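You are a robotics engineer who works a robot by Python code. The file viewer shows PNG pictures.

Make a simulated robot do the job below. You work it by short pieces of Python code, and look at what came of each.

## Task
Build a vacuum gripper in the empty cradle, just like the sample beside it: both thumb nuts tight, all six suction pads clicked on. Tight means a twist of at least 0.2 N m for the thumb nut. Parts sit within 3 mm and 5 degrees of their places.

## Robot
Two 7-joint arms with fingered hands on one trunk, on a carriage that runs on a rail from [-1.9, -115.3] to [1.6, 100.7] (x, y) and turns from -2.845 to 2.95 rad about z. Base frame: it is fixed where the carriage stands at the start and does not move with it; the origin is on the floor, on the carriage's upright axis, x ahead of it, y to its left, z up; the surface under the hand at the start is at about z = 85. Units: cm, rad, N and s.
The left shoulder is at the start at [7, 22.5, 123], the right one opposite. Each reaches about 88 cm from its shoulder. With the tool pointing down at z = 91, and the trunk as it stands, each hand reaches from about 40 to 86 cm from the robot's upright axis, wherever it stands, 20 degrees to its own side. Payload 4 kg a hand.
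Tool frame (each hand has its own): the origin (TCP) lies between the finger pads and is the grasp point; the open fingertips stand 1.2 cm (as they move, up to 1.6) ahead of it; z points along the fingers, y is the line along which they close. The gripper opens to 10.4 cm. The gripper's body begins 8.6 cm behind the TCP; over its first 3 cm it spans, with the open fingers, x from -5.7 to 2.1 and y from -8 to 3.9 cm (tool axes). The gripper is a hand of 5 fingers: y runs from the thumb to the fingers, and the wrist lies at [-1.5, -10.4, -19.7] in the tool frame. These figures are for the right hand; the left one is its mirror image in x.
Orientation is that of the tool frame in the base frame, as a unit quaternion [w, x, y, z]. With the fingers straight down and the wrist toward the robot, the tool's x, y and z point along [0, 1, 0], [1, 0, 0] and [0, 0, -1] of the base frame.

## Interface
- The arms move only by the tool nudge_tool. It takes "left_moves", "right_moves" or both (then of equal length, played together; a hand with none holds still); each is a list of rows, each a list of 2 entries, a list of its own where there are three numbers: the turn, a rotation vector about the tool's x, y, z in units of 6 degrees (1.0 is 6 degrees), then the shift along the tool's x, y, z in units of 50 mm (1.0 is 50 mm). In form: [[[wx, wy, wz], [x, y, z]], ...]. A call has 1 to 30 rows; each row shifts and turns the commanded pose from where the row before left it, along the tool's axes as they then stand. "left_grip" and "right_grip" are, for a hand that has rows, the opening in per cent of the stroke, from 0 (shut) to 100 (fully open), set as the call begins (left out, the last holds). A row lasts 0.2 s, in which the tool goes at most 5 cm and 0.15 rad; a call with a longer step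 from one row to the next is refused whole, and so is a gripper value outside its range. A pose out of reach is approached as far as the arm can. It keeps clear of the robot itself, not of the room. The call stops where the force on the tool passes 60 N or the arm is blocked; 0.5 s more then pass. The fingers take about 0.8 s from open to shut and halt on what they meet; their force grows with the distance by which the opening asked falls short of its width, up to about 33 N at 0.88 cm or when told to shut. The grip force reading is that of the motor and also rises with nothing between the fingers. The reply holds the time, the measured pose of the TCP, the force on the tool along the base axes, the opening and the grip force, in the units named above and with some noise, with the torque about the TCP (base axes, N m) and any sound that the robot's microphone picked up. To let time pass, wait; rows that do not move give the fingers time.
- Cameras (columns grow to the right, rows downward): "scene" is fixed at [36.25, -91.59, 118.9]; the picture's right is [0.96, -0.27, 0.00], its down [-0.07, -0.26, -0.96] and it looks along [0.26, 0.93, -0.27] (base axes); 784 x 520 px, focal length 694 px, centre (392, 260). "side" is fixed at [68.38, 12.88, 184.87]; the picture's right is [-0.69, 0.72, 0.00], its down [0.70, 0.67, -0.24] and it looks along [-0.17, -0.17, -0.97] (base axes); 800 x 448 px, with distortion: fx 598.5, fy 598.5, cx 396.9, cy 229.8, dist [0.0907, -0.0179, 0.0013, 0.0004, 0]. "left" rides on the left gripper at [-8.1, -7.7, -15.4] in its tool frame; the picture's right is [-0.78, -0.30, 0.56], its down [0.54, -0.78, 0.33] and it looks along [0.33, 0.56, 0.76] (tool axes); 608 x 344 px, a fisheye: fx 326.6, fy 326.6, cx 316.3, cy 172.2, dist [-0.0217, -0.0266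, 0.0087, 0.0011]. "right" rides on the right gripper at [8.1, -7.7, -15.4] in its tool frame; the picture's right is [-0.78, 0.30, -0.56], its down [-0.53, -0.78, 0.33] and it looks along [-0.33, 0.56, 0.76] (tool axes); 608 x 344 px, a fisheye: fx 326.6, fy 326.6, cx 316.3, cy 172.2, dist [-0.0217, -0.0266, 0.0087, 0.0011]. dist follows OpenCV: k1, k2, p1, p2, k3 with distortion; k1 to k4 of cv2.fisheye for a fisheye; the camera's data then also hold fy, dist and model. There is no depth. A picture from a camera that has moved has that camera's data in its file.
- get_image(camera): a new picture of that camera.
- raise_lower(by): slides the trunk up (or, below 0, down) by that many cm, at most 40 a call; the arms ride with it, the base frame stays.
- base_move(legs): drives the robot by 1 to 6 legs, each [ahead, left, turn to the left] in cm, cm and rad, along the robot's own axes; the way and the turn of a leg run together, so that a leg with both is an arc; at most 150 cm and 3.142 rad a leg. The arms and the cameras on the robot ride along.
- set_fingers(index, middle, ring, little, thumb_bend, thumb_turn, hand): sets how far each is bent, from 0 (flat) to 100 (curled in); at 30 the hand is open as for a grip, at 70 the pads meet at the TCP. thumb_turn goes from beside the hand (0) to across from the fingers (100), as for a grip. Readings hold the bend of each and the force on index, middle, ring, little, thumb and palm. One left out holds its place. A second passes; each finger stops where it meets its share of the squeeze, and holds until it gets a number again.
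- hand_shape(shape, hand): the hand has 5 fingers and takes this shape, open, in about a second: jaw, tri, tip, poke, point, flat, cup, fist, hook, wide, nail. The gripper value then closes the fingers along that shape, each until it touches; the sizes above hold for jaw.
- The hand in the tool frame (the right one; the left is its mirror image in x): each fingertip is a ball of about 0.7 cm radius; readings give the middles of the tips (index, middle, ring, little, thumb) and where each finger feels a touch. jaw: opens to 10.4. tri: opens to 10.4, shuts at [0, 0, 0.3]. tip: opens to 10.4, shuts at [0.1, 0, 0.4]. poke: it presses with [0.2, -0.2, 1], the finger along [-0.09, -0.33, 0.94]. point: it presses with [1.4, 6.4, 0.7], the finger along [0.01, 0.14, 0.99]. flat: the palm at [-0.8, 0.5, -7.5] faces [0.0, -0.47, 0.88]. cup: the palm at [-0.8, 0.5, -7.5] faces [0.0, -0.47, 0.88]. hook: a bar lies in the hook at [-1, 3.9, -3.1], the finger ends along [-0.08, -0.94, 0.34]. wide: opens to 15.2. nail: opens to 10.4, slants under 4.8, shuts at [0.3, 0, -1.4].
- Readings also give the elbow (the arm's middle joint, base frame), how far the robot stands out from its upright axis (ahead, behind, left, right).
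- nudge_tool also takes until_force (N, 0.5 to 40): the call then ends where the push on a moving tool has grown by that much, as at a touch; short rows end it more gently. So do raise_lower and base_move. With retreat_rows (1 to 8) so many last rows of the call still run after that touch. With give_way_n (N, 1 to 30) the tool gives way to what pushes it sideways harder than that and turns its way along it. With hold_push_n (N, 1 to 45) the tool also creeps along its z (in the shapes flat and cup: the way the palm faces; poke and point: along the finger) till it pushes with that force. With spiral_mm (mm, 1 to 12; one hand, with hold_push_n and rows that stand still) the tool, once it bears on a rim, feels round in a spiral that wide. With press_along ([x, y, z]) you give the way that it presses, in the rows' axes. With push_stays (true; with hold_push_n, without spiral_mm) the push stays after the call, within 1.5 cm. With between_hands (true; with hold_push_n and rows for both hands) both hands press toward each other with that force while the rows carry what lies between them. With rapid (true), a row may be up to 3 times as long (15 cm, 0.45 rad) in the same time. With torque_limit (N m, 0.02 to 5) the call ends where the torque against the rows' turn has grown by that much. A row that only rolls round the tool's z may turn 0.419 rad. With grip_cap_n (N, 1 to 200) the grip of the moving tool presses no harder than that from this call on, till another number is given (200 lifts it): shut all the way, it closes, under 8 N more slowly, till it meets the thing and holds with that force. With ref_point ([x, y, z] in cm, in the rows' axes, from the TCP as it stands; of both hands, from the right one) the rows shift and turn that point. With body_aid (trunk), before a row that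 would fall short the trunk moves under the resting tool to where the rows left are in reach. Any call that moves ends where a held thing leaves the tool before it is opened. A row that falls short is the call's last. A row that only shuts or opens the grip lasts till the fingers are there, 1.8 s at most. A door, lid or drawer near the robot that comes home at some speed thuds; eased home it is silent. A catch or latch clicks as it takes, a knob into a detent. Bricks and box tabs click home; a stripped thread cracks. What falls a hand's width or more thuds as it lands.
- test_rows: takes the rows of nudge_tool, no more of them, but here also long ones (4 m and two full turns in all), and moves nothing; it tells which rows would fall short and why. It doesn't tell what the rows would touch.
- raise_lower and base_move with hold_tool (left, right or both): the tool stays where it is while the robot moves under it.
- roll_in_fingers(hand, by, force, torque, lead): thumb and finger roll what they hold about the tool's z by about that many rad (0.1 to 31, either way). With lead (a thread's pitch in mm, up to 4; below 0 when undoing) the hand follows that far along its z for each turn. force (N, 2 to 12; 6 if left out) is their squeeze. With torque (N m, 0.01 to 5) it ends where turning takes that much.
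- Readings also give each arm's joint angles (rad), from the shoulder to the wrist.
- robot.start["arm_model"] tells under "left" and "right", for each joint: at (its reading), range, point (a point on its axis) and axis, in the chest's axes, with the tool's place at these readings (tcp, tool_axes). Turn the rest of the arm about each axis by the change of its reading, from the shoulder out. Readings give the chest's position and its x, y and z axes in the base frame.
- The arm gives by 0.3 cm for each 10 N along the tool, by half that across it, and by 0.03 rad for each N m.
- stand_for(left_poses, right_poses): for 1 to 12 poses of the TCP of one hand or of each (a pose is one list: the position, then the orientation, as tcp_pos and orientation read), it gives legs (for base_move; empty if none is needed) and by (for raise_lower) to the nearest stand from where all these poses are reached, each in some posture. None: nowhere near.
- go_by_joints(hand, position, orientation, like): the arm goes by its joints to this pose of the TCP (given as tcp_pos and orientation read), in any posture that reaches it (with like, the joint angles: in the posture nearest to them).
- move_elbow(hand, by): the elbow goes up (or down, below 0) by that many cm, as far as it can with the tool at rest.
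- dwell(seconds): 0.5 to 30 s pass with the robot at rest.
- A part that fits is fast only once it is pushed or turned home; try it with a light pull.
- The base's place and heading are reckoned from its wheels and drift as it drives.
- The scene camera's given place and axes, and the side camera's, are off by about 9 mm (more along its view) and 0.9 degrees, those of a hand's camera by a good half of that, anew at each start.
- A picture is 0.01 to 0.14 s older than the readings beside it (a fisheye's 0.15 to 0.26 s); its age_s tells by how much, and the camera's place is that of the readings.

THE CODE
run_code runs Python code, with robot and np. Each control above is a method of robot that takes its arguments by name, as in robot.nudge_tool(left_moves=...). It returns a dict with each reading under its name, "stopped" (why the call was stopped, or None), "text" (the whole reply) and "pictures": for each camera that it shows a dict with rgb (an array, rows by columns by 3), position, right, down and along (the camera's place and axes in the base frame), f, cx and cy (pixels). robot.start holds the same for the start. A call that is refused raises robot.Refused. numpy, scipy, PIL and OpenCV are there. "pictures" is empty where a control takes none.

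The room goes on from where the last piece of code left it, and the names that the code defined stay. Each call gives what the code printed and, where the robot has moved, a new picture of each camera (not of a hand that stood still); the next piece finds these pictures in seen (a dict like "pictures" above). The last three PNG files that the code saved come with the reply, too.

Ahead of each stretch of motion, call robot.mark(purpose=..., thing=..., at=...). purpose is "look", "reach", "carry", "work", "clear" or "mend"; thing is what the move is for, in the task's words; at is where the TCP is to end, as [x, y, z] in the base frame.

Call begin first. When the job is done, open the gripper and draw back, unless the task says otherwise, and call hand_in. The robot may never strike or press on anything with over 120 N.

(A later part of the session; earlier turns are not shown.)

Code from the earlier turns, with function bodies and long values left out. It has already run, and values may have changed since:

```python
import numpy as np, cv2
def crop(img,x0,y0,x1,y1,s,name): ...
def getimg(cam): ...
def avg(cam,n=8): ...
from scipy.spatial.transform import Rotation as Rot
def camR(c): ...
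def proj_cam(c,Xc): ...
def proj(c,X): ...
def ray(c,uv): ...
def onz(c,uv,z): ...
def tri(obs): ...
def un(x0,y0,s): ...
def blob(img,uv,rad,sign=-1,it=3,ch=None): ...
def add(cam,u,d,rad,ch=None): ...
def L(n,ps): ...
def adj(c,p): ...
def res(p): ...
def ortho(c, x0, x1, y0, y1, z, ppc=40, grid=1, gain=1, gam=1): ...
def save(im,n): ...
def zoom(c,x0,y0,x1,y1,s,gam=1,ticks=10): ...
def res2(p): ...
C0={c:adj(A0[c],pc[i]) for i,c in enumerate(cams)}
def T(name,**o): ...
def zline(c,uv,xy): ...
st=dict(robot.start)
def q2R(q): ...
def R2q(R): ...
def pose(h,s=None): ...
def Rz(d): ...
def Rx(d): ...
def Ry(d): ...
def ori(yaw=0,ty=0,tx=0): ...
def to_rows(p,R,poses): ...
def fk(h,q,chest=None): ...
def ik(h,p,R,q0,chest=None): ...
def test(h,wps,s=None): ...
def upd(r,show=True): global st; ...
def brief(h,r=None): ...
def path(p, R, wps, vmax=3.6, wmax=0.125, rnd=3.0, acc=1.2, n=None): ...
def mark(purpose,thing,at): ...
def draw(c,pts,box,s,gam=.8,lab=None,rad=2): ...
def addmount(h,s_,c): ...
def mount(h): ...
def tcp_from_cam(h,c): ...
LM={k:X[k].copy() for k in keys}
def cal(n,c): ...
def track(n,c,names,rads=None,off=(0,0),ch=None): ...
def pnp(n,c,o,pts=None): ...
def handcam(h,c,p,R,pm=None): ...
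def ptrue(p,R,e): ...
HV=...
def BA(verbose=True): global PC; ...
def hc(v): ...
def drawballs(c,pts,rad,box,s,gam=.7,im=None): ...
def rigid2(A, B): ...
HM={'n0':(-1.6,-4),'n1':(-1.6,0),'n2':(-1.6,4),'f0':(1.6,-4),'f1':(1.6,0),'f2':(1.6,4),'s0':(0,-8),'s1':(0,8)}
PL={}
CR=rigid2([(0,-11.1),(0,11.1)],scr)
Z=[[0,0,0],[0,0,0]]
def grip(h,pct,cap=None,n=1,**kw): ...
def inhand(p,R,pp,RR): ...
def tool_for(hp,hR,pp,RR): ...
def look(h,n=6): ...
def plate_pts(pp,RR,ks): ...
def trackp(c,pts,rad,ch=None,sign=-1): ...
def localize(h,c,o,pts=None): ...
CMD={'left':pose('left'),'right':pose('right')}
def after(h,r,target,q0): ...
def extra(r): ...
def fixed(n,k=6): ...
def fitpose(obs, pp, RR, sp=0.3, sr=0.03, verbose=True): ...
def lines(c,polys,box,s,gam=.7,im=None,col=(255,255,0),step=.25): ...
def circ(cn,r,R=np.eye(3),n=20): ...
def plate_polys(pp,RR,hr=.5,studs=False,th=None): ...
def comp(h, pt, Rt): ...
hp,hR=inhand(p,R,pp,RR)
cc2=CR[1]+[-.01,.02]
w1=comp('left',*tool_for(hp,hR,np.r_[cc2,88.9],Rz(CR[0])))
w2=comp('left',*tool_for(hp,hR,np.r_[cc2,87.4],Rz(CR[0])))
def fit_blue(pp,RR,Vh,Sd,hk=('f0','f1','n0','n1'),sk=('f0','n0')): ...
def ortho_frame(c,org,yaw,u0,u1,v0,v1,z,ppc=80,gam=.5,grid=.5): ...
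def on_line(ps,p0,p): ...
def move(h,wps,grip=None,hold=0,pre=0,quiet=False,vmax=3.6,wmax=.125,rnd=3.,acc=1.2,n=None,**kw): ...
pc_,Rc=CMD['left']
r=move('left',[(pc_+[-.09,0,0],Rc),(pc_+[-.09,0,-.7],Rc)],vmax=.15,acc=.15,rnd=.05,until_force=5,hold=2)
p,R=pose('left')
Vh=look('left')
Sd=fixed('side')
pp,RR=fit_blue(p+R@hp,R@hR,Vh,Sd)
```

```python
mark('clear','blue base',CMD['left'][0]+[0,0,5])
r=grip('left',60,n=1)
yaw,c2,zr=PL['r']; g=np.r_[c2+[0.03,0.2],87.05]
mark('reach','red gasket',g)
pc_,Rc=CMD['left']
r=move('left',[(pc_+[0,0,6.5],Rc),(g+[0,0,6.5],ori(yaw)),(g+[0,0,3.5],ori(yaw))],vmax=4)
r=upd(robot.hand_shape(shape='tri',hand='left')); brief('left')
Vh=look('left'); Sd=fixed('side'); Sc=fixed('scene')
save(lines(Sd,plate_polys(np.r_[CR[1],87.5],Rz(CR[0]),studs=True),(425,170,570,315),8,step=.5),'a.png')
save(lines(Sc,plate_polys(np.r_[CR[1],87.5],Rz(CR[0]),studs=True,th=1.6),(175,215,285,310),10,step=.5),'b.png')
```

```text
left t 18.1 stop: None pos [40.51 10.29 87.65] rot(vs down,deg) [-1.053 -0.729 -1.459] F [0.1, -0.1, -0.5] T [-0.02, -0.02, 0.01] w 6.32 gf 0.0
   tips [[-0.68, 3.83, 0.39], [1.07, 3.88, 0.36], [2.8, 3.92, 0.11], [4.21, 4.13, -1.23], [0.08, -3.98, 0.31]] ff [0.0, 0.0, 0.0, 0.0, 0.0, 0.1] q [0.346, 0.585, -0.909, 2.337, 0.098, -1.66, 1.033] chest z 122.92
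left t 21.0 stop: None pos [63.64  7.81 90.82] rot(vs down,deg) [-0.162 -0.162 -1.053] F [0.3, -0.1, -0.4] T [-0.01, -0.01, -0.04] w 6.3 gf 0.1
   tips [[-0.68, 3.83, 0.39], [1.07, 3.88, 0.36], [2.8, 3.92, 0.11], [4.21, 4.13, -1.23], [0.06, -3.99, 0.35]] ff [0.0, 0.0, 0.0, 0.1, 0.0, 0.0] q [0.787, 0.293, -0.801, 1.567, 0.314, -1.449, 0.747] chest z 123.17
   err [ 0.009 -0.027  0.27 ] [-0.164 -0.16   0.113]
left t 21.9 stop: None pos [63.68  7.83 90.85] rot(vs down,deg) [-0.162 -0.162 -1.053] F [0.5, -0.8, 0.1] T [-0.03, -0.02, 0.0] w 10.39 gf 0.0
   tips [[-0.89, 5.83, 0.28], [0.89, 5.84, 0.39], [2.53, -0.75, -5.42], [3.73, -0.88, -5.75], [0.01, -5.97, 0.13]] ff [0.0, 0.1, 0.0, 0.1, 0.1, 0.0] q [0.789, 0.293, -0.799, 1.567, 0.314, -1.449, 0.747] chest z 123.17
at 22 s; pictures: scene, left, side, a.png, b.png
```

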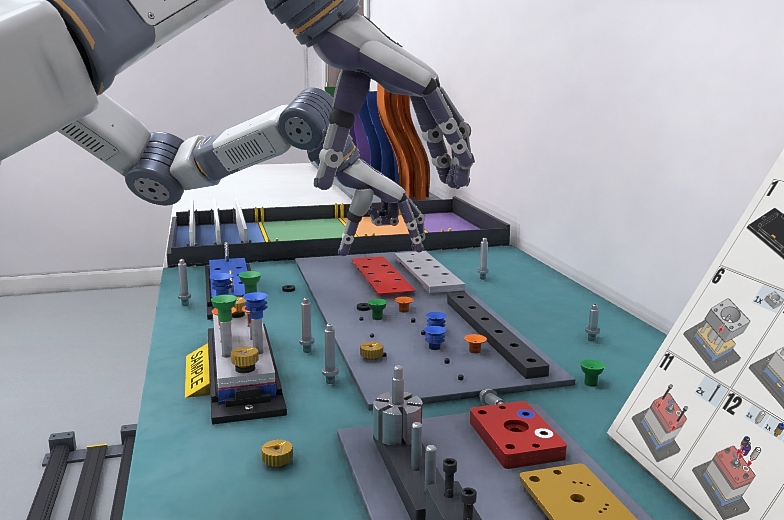

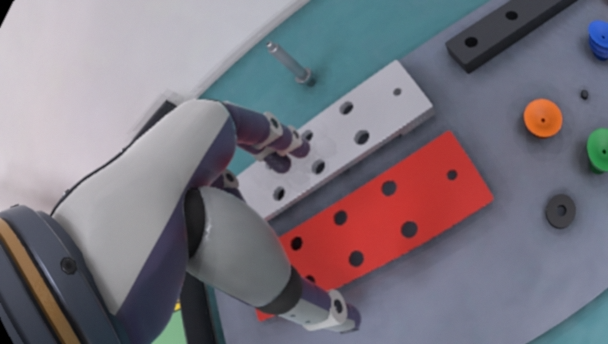

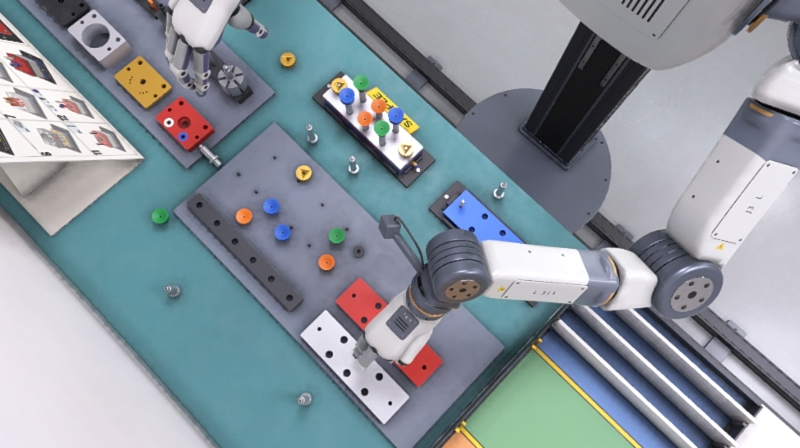

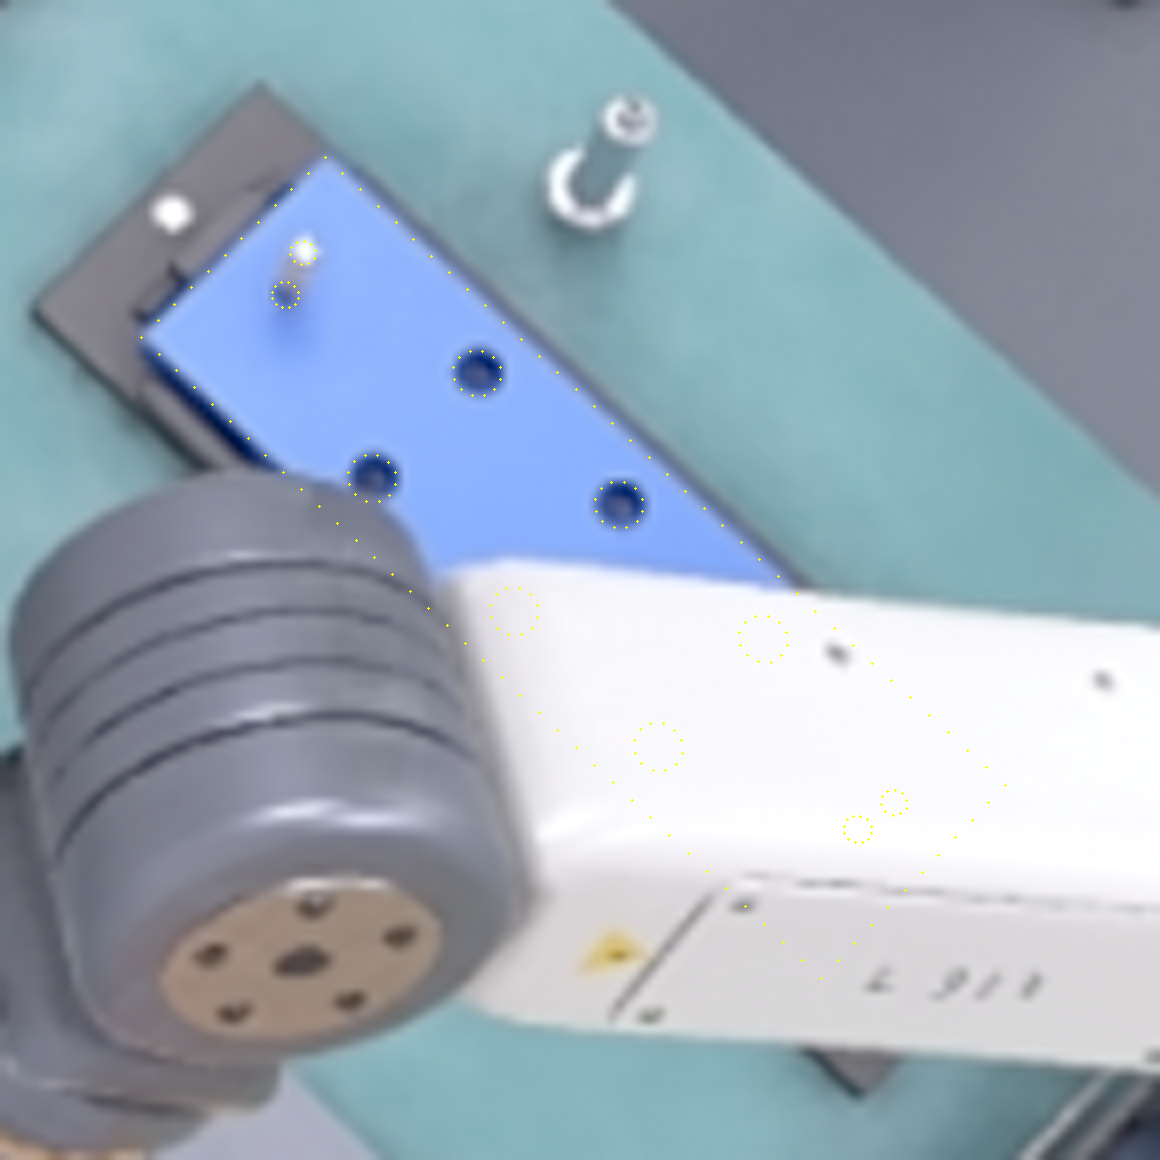

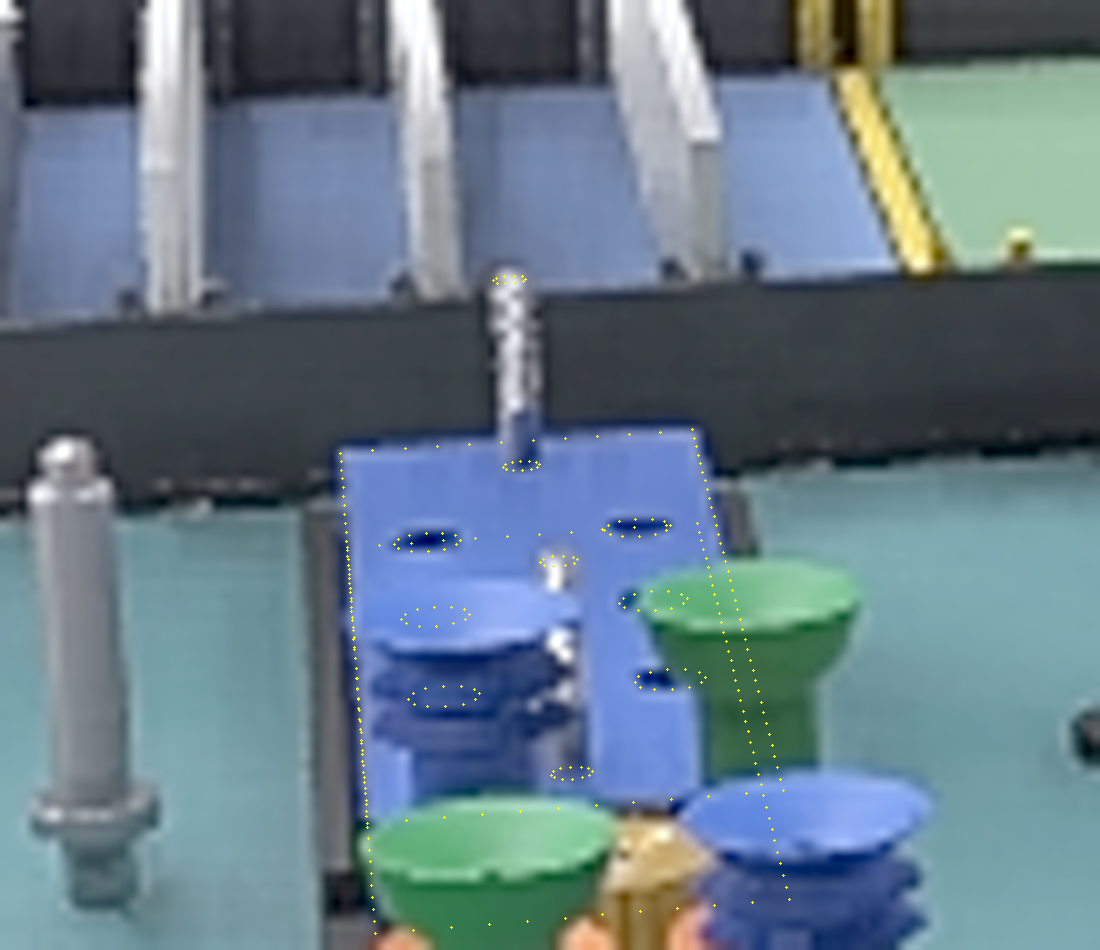

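```python
save(zoom(Sc,310,130,440,270,8,.7),'b.png')
o=trackp(Vh,{k:LM[k] for k in ['rf0','rf1','rn0','rn1']},.75,0); o.update(trackp(Vh,{k:LM[k] for k in ['rs0']},.45,0)); o.update(trackp(Vh,{k:LM[k] for k in ['O2']},.25)); o.update(trackp(Vh,{k:LM[k] for k in ['peg5']},.5)); o.update(trackp(Vh,{k:LM[k] for k in ['bar5','bar4']},.75))
e=localize('left',Vh,o); HV.append(dict(h='left',c=Vh,T=pose('left'),o=o,e=e,tips=[]))
g=np.r_[c2+[0.03,0.0],87.1]
w=comp('left',g,ori(yaw))
r=move('left',[(w[0]+[0,0,2.5],w[1]),w],grip=61,vmax=1.0,acc=.45,hold=1)
print(pose('left')[0]-g)
```

```text
loc e [0.058 0.005 0.007] [ 0.036 -0.006 -0.037] res [0.1 0.2 0.2 0.1 0.1 0.2 0.1 0.1 0. ]
left t 23.9 stop: None pos [63.75  7.85 87.15] rot(vs down,deg) [-0.162 -0.486 -1.053] F [-2.0, -0.3, 2.3] T [0.01, -0.11, 0.02] w 6.36 gf 0.0
   tips [[-0.88, 3.72, 0.4], [0.93, 3.83, 0.45], [2.52, -0.72, -5.43], [3.68, -0.77, -6.22], [-0.01, -4.02, 0.28]] ff [0.0, 2.6, 0.0, 0.0, 0.0, 0.1] q [0.738, 0.288, -0.819, 1.52, 0.272, -1.363, 0.757] chest z 123.17
   err [0.169 0.207 0.35 ] [-0.331 -0.645  0.227]
[0.119 0.213 0.05 ]
at 24 s; pictures: scene, left, side, b.png
```

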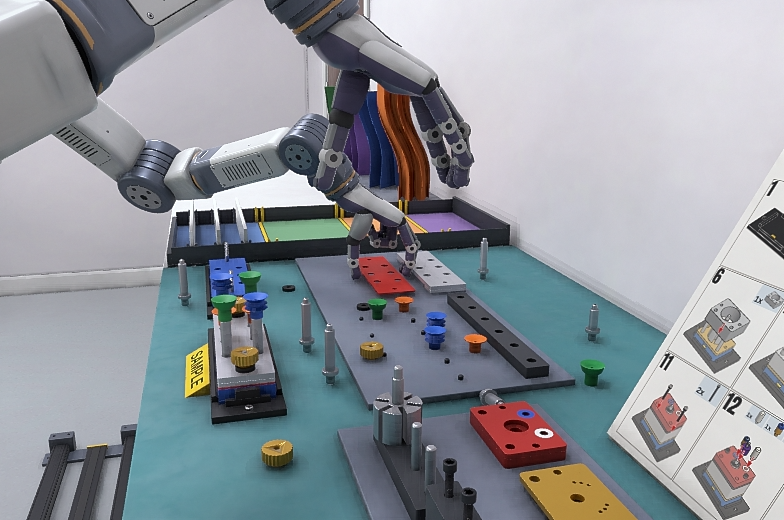

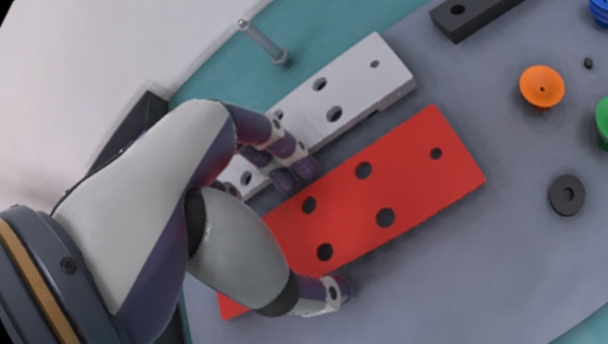

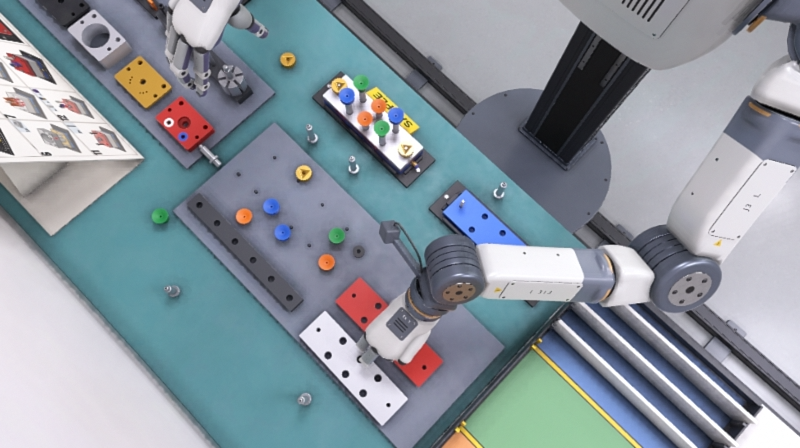

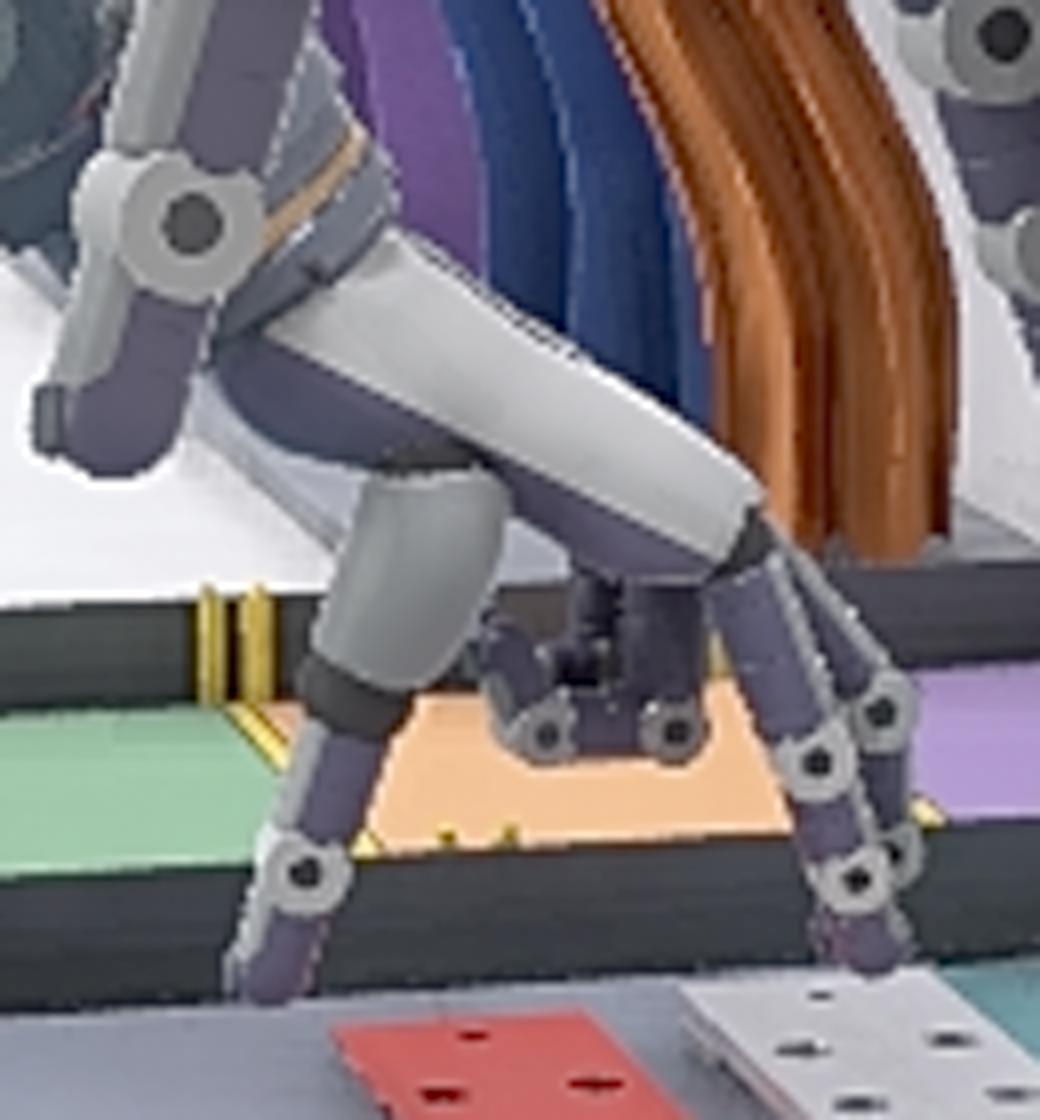

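```python
pc_,Rc=CMD['left']
r=move('left',[(pc_+[-.12,-.1,-.03],Rc)],grip=42,hold=5,grip_cap_n=10)
print(st.get('left_touch'))
Vh=look('left'); Sd=fixed('side'); Sc=fixed('scene'); p,R=pose('left')
tips=p+np.array(st['left_fingertips'])@R.T; print(tips)
im=drawballs(Sc,tips[[0,1,4]],.7,(335,235,445,300),11)
save(lines(Sc,plate_polys(np.r_[c2,zr],Rz(yaw))+plate_polys(np.r_[PL['g'][1],PL['g'][2]],Rz(PL['g'][0])),(335,235,445,300),11,im=im,step=.6),'b.png')
save(lines(Vh,plate_polys(np.r_[c2,zr],Rz(yaw))+plate_polys(np.r_[PL['g'][1],PL['g'][2]],Rz(PL['g'][0])),(190,20,560,344),3.5),'c.png')
```

```text
left t 25.5 stop: None pos [63.38  7.72 87.08] rot(vs down,deg) [-0.081 -0.243 -1.135] F [0.7, 0.1, 0.4] T [0.01, -0.03, -0.01] w 5.06 gf 9.7
   tips [[-0.88, 3.31, 0.47], [0.87, 3.32, 0.46], [2.37, -0.82, -6.3], [3.61, -0.75, -6.82], [0.03, -3.34, 0.27]] ff [5.3, 5.1, 0.0, 0.0, 10.1, 0.0] q [0.737, 0.286, -0.82, 1.522, 0.272, -1.368, 0.759] chest z 123.17
   err [-0.081  0.177  0.31 ] [-0.247 -0.403  0.145]
   > left_mean force: [-0.06, 0.15, 0.64]
   > right_mean force: [0.09, 0.2, -0.12]
[[-0.85, 2.81, 0.4], [0.91, 2.96, 0.47], None, None, [0.02, -2.79, 0.36]]
[[66.674  6.774 86.625]
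 [66.718  8.523 86.633]
 [62.58  10.115 93.373]
 [62.673 11.354 93.892]
 [60.042  7.816 86.796]]
at 26 s; pictures: scene, left, side, b.png, c.png
```

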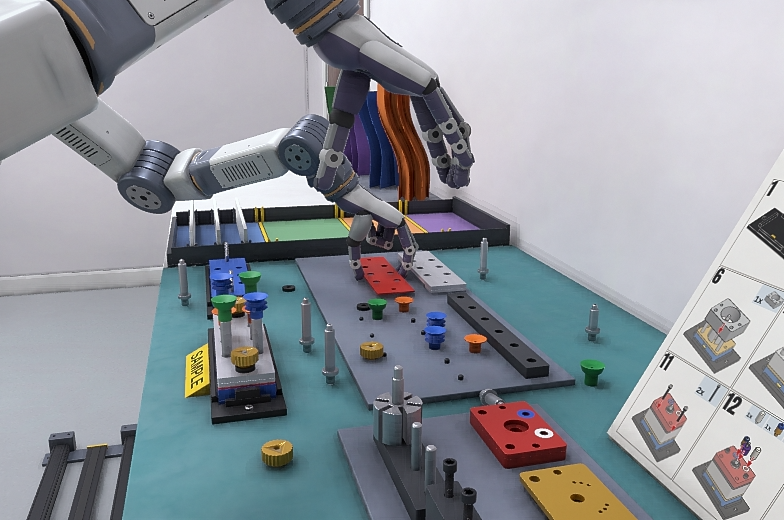

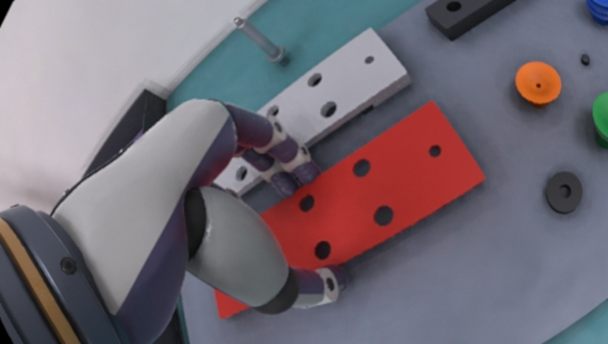

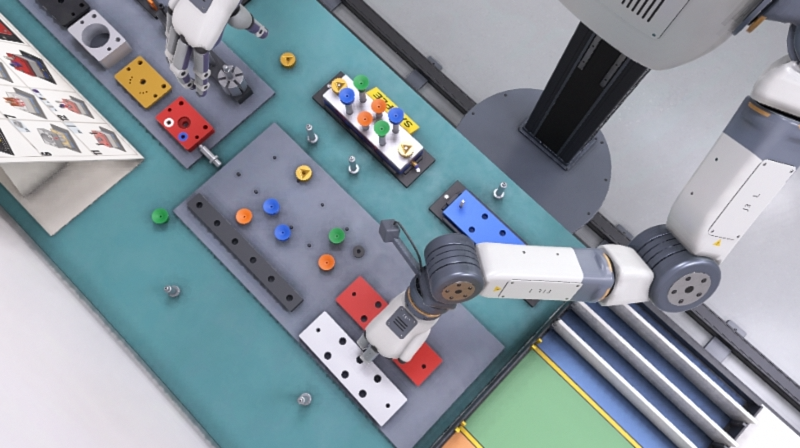

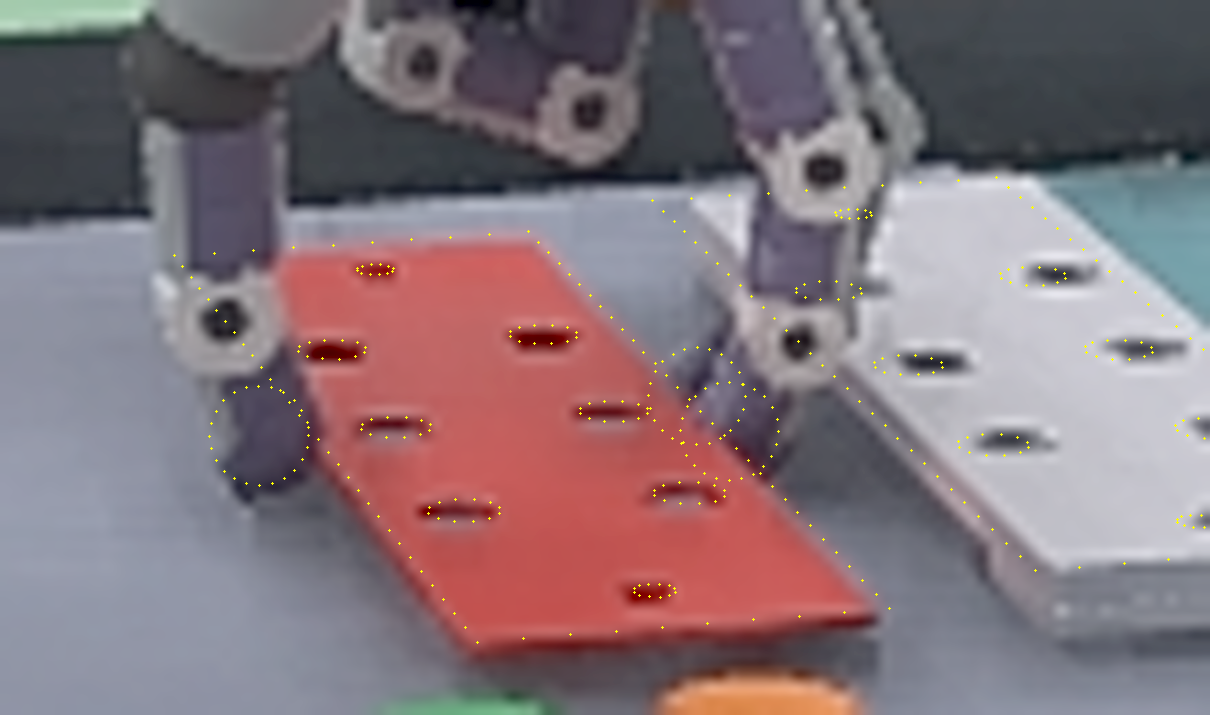

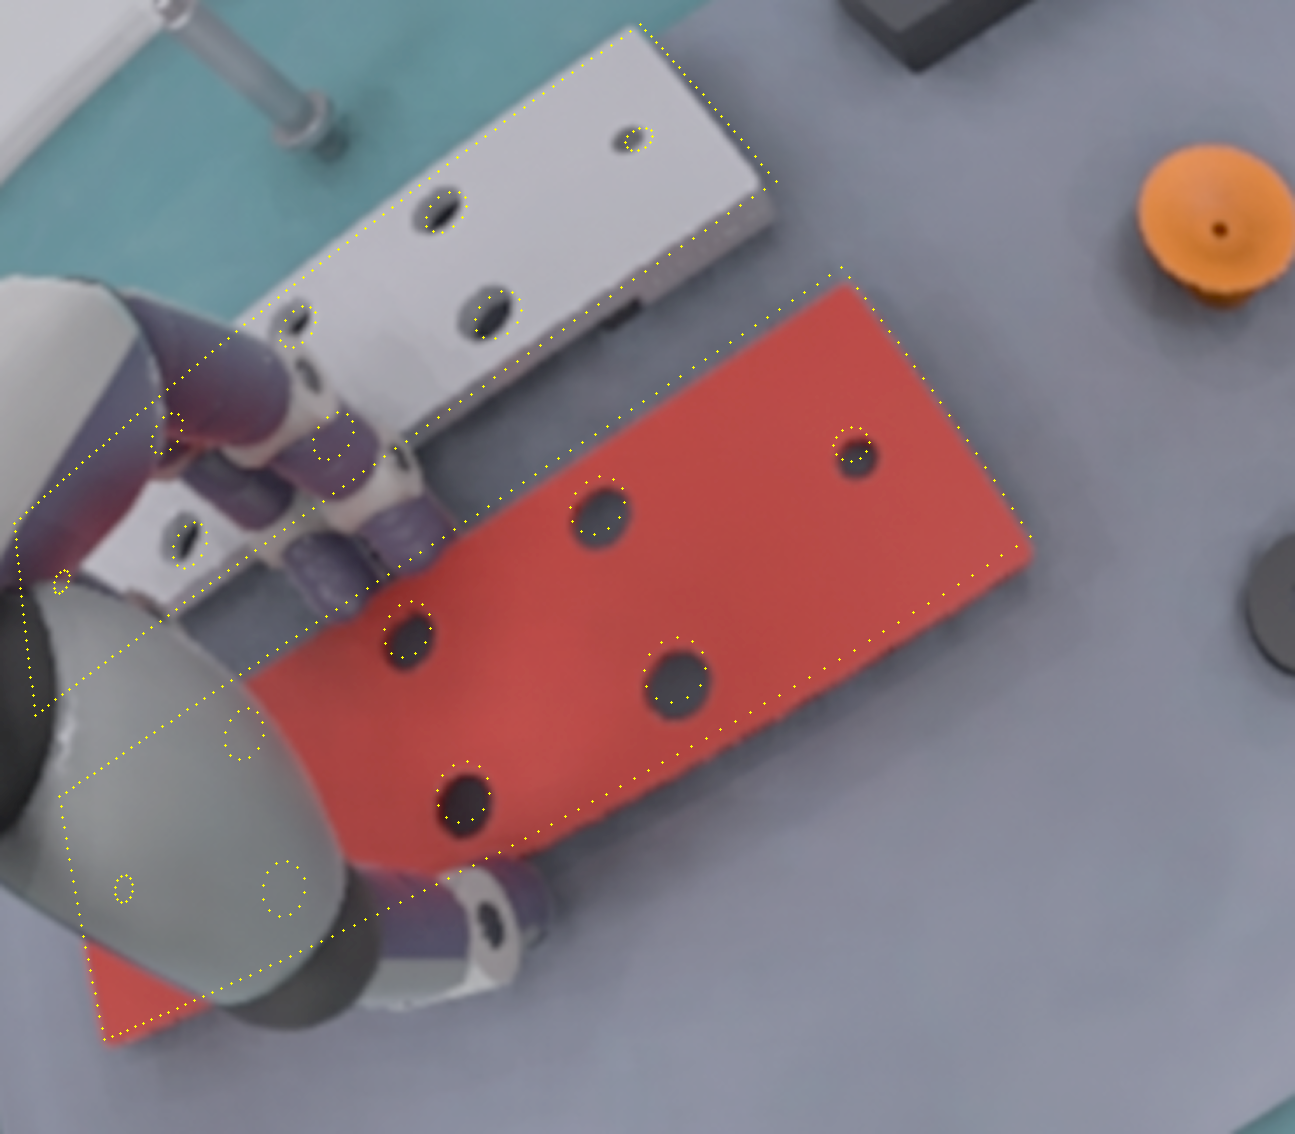

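```python
for k in list(LM):
    if k[:2] in('bn','bf'): pass
bp,bR=np.r_[CR[1],87.5],Rz(CR[0])
os_=trackp(Sd,{k:bp+bR@np.r_[HM[k],0] for k in ['n0','n1']},.75,2); obs=[(Sd,np.r_[HM[k],0],os_[k],.15) for k in os_]
os_=trackp(Sd,{k:bp+bR@np.r_[HM[k],3.05] for k in ['s0']},.4,0,sign=1); obs+=[(Sd,np.r_[HM[k],3.05],os_[k],.3) for k in os_]
os_=trackp(Sc,{k:bp+bR@np.r_[HM[k],0] for k in ['n2','f2']},.65,2); obs+=[(Sc,np.r_[HM[k],0],os_[k],.2) for k in os_]
bp,bR=fitpose(obs,bp,bR,sp=np.array([.2,.2,.05]),sr=np.array([.002,.002,.03]))
def fit_plate(pp,RR,views,ch=0,**kw):
    obs=[]
    for c,ks,sg in views:
        for k in ks:
            uv=trackp(c,{k:pp+RR@np.r_[HM[k],0]},.45 if k[0]=='s' else .75,ch)[k]; obs.append((c,np.r_[HM[k],0],uv,sg))
    return fitpose(obs,pp,RR,**kw)
pp,RR=fit_plate(np.r_[c2+[-.2,.05],zr],Rz(yaw),[(Vh,['n0','n1','f0','f1','s0'],.2),(Sd,['s0','s1'],.15)])
hp,hR=inhand(p,R,pp,RR)
tp_,tR=tool_for(hp,hR,bp+[0,0,.2],bR); print(tp_)
mark('carry','red gasket',tp_)
pc_,Rc=CMD['left']
r=move('left',[(pc_+[0,0,4],Rc),(np.r_[(pc_[:2]+tp_[:2])/2,94.3],tR),(tp_+[0,0,6.6],tR),(tp_+[0,0,4.0],tR)],hold=2,vmax=2.8,acc=.6,rnd=2)
Vh=look('left'); Sd=fixed('side'); Sc=fixed('scene'); p,R=pose('left')
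pp,RR=p+R@hp,R@hR
im=lines(Vh,plate_polys(bp,bR,studs=True),(190,60,560,344),3.5,col=(0,255,255))
save(lines(Vh,plate_polys(pp,RR),(190,60,560,344),3.5,im=im),'c.png')
save(lines(Sd,plate_polys(pp,RR),(425,160,570,305),8,step=.5),'a.png')
save(lines(Sc,plate_polys(pp,RR),(175,200,285,295),10,step=.5),'b.png')
```

```text
fit [40.603 10.11  87.527] rot [ 0.008  0.011 -1.466] sd [0.015 0.017 0.022] [0.113 0.113 0.205] res [ 0.1 -0.  -0.4  0.5  0.2 -0.3  0.1  0.3 -0.6 -0.1]
fit [63.348  7.671 86.831] rot [-0.223  0.247 -1.548] sd [0.012 0.008 0.023] [0.286 0.385 0.129] res [ 0.   0.3 -0.1 -0.1 -0.  -0.7  0.5 -0.2  0.8 -0.6  8.8  1.  10.3  0.9]
[40.634 10.157 87.977]
left t 29.2 stop: None pos [40.57 10.29 92.05] rot(vs down,deg) [-0.081 -0.567 -0.972] F [0.6, 0.8, -0.5] T [0.0, 0.0, 0.02] w 5.05 gf 9.9
   tips [[-0.88, 3.31, 0.47], [0.87, 3.32, 0.46], [2.49, -0.43, -6.53], [3.69, -0.49, -7.06], [0.03, -3.34, 0.27]] ff [5.2, 4.6, 0.1, 0.0, 9.8, 0.0] q [0.433, 0.538, -0.873, 2.4, 0.166, -1.827, 1.009] chest z 122.94
   err [-0.064  0.133  0.073] [-0.232 -0.086  0.079]
   > left_mean force: [-0.15, -0.56, -0.35]
   > right_mean force: [0.22, 0.22, -0.01]
at 29 s; pictures: scene, left, side, c.png, a.png, b.png
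```

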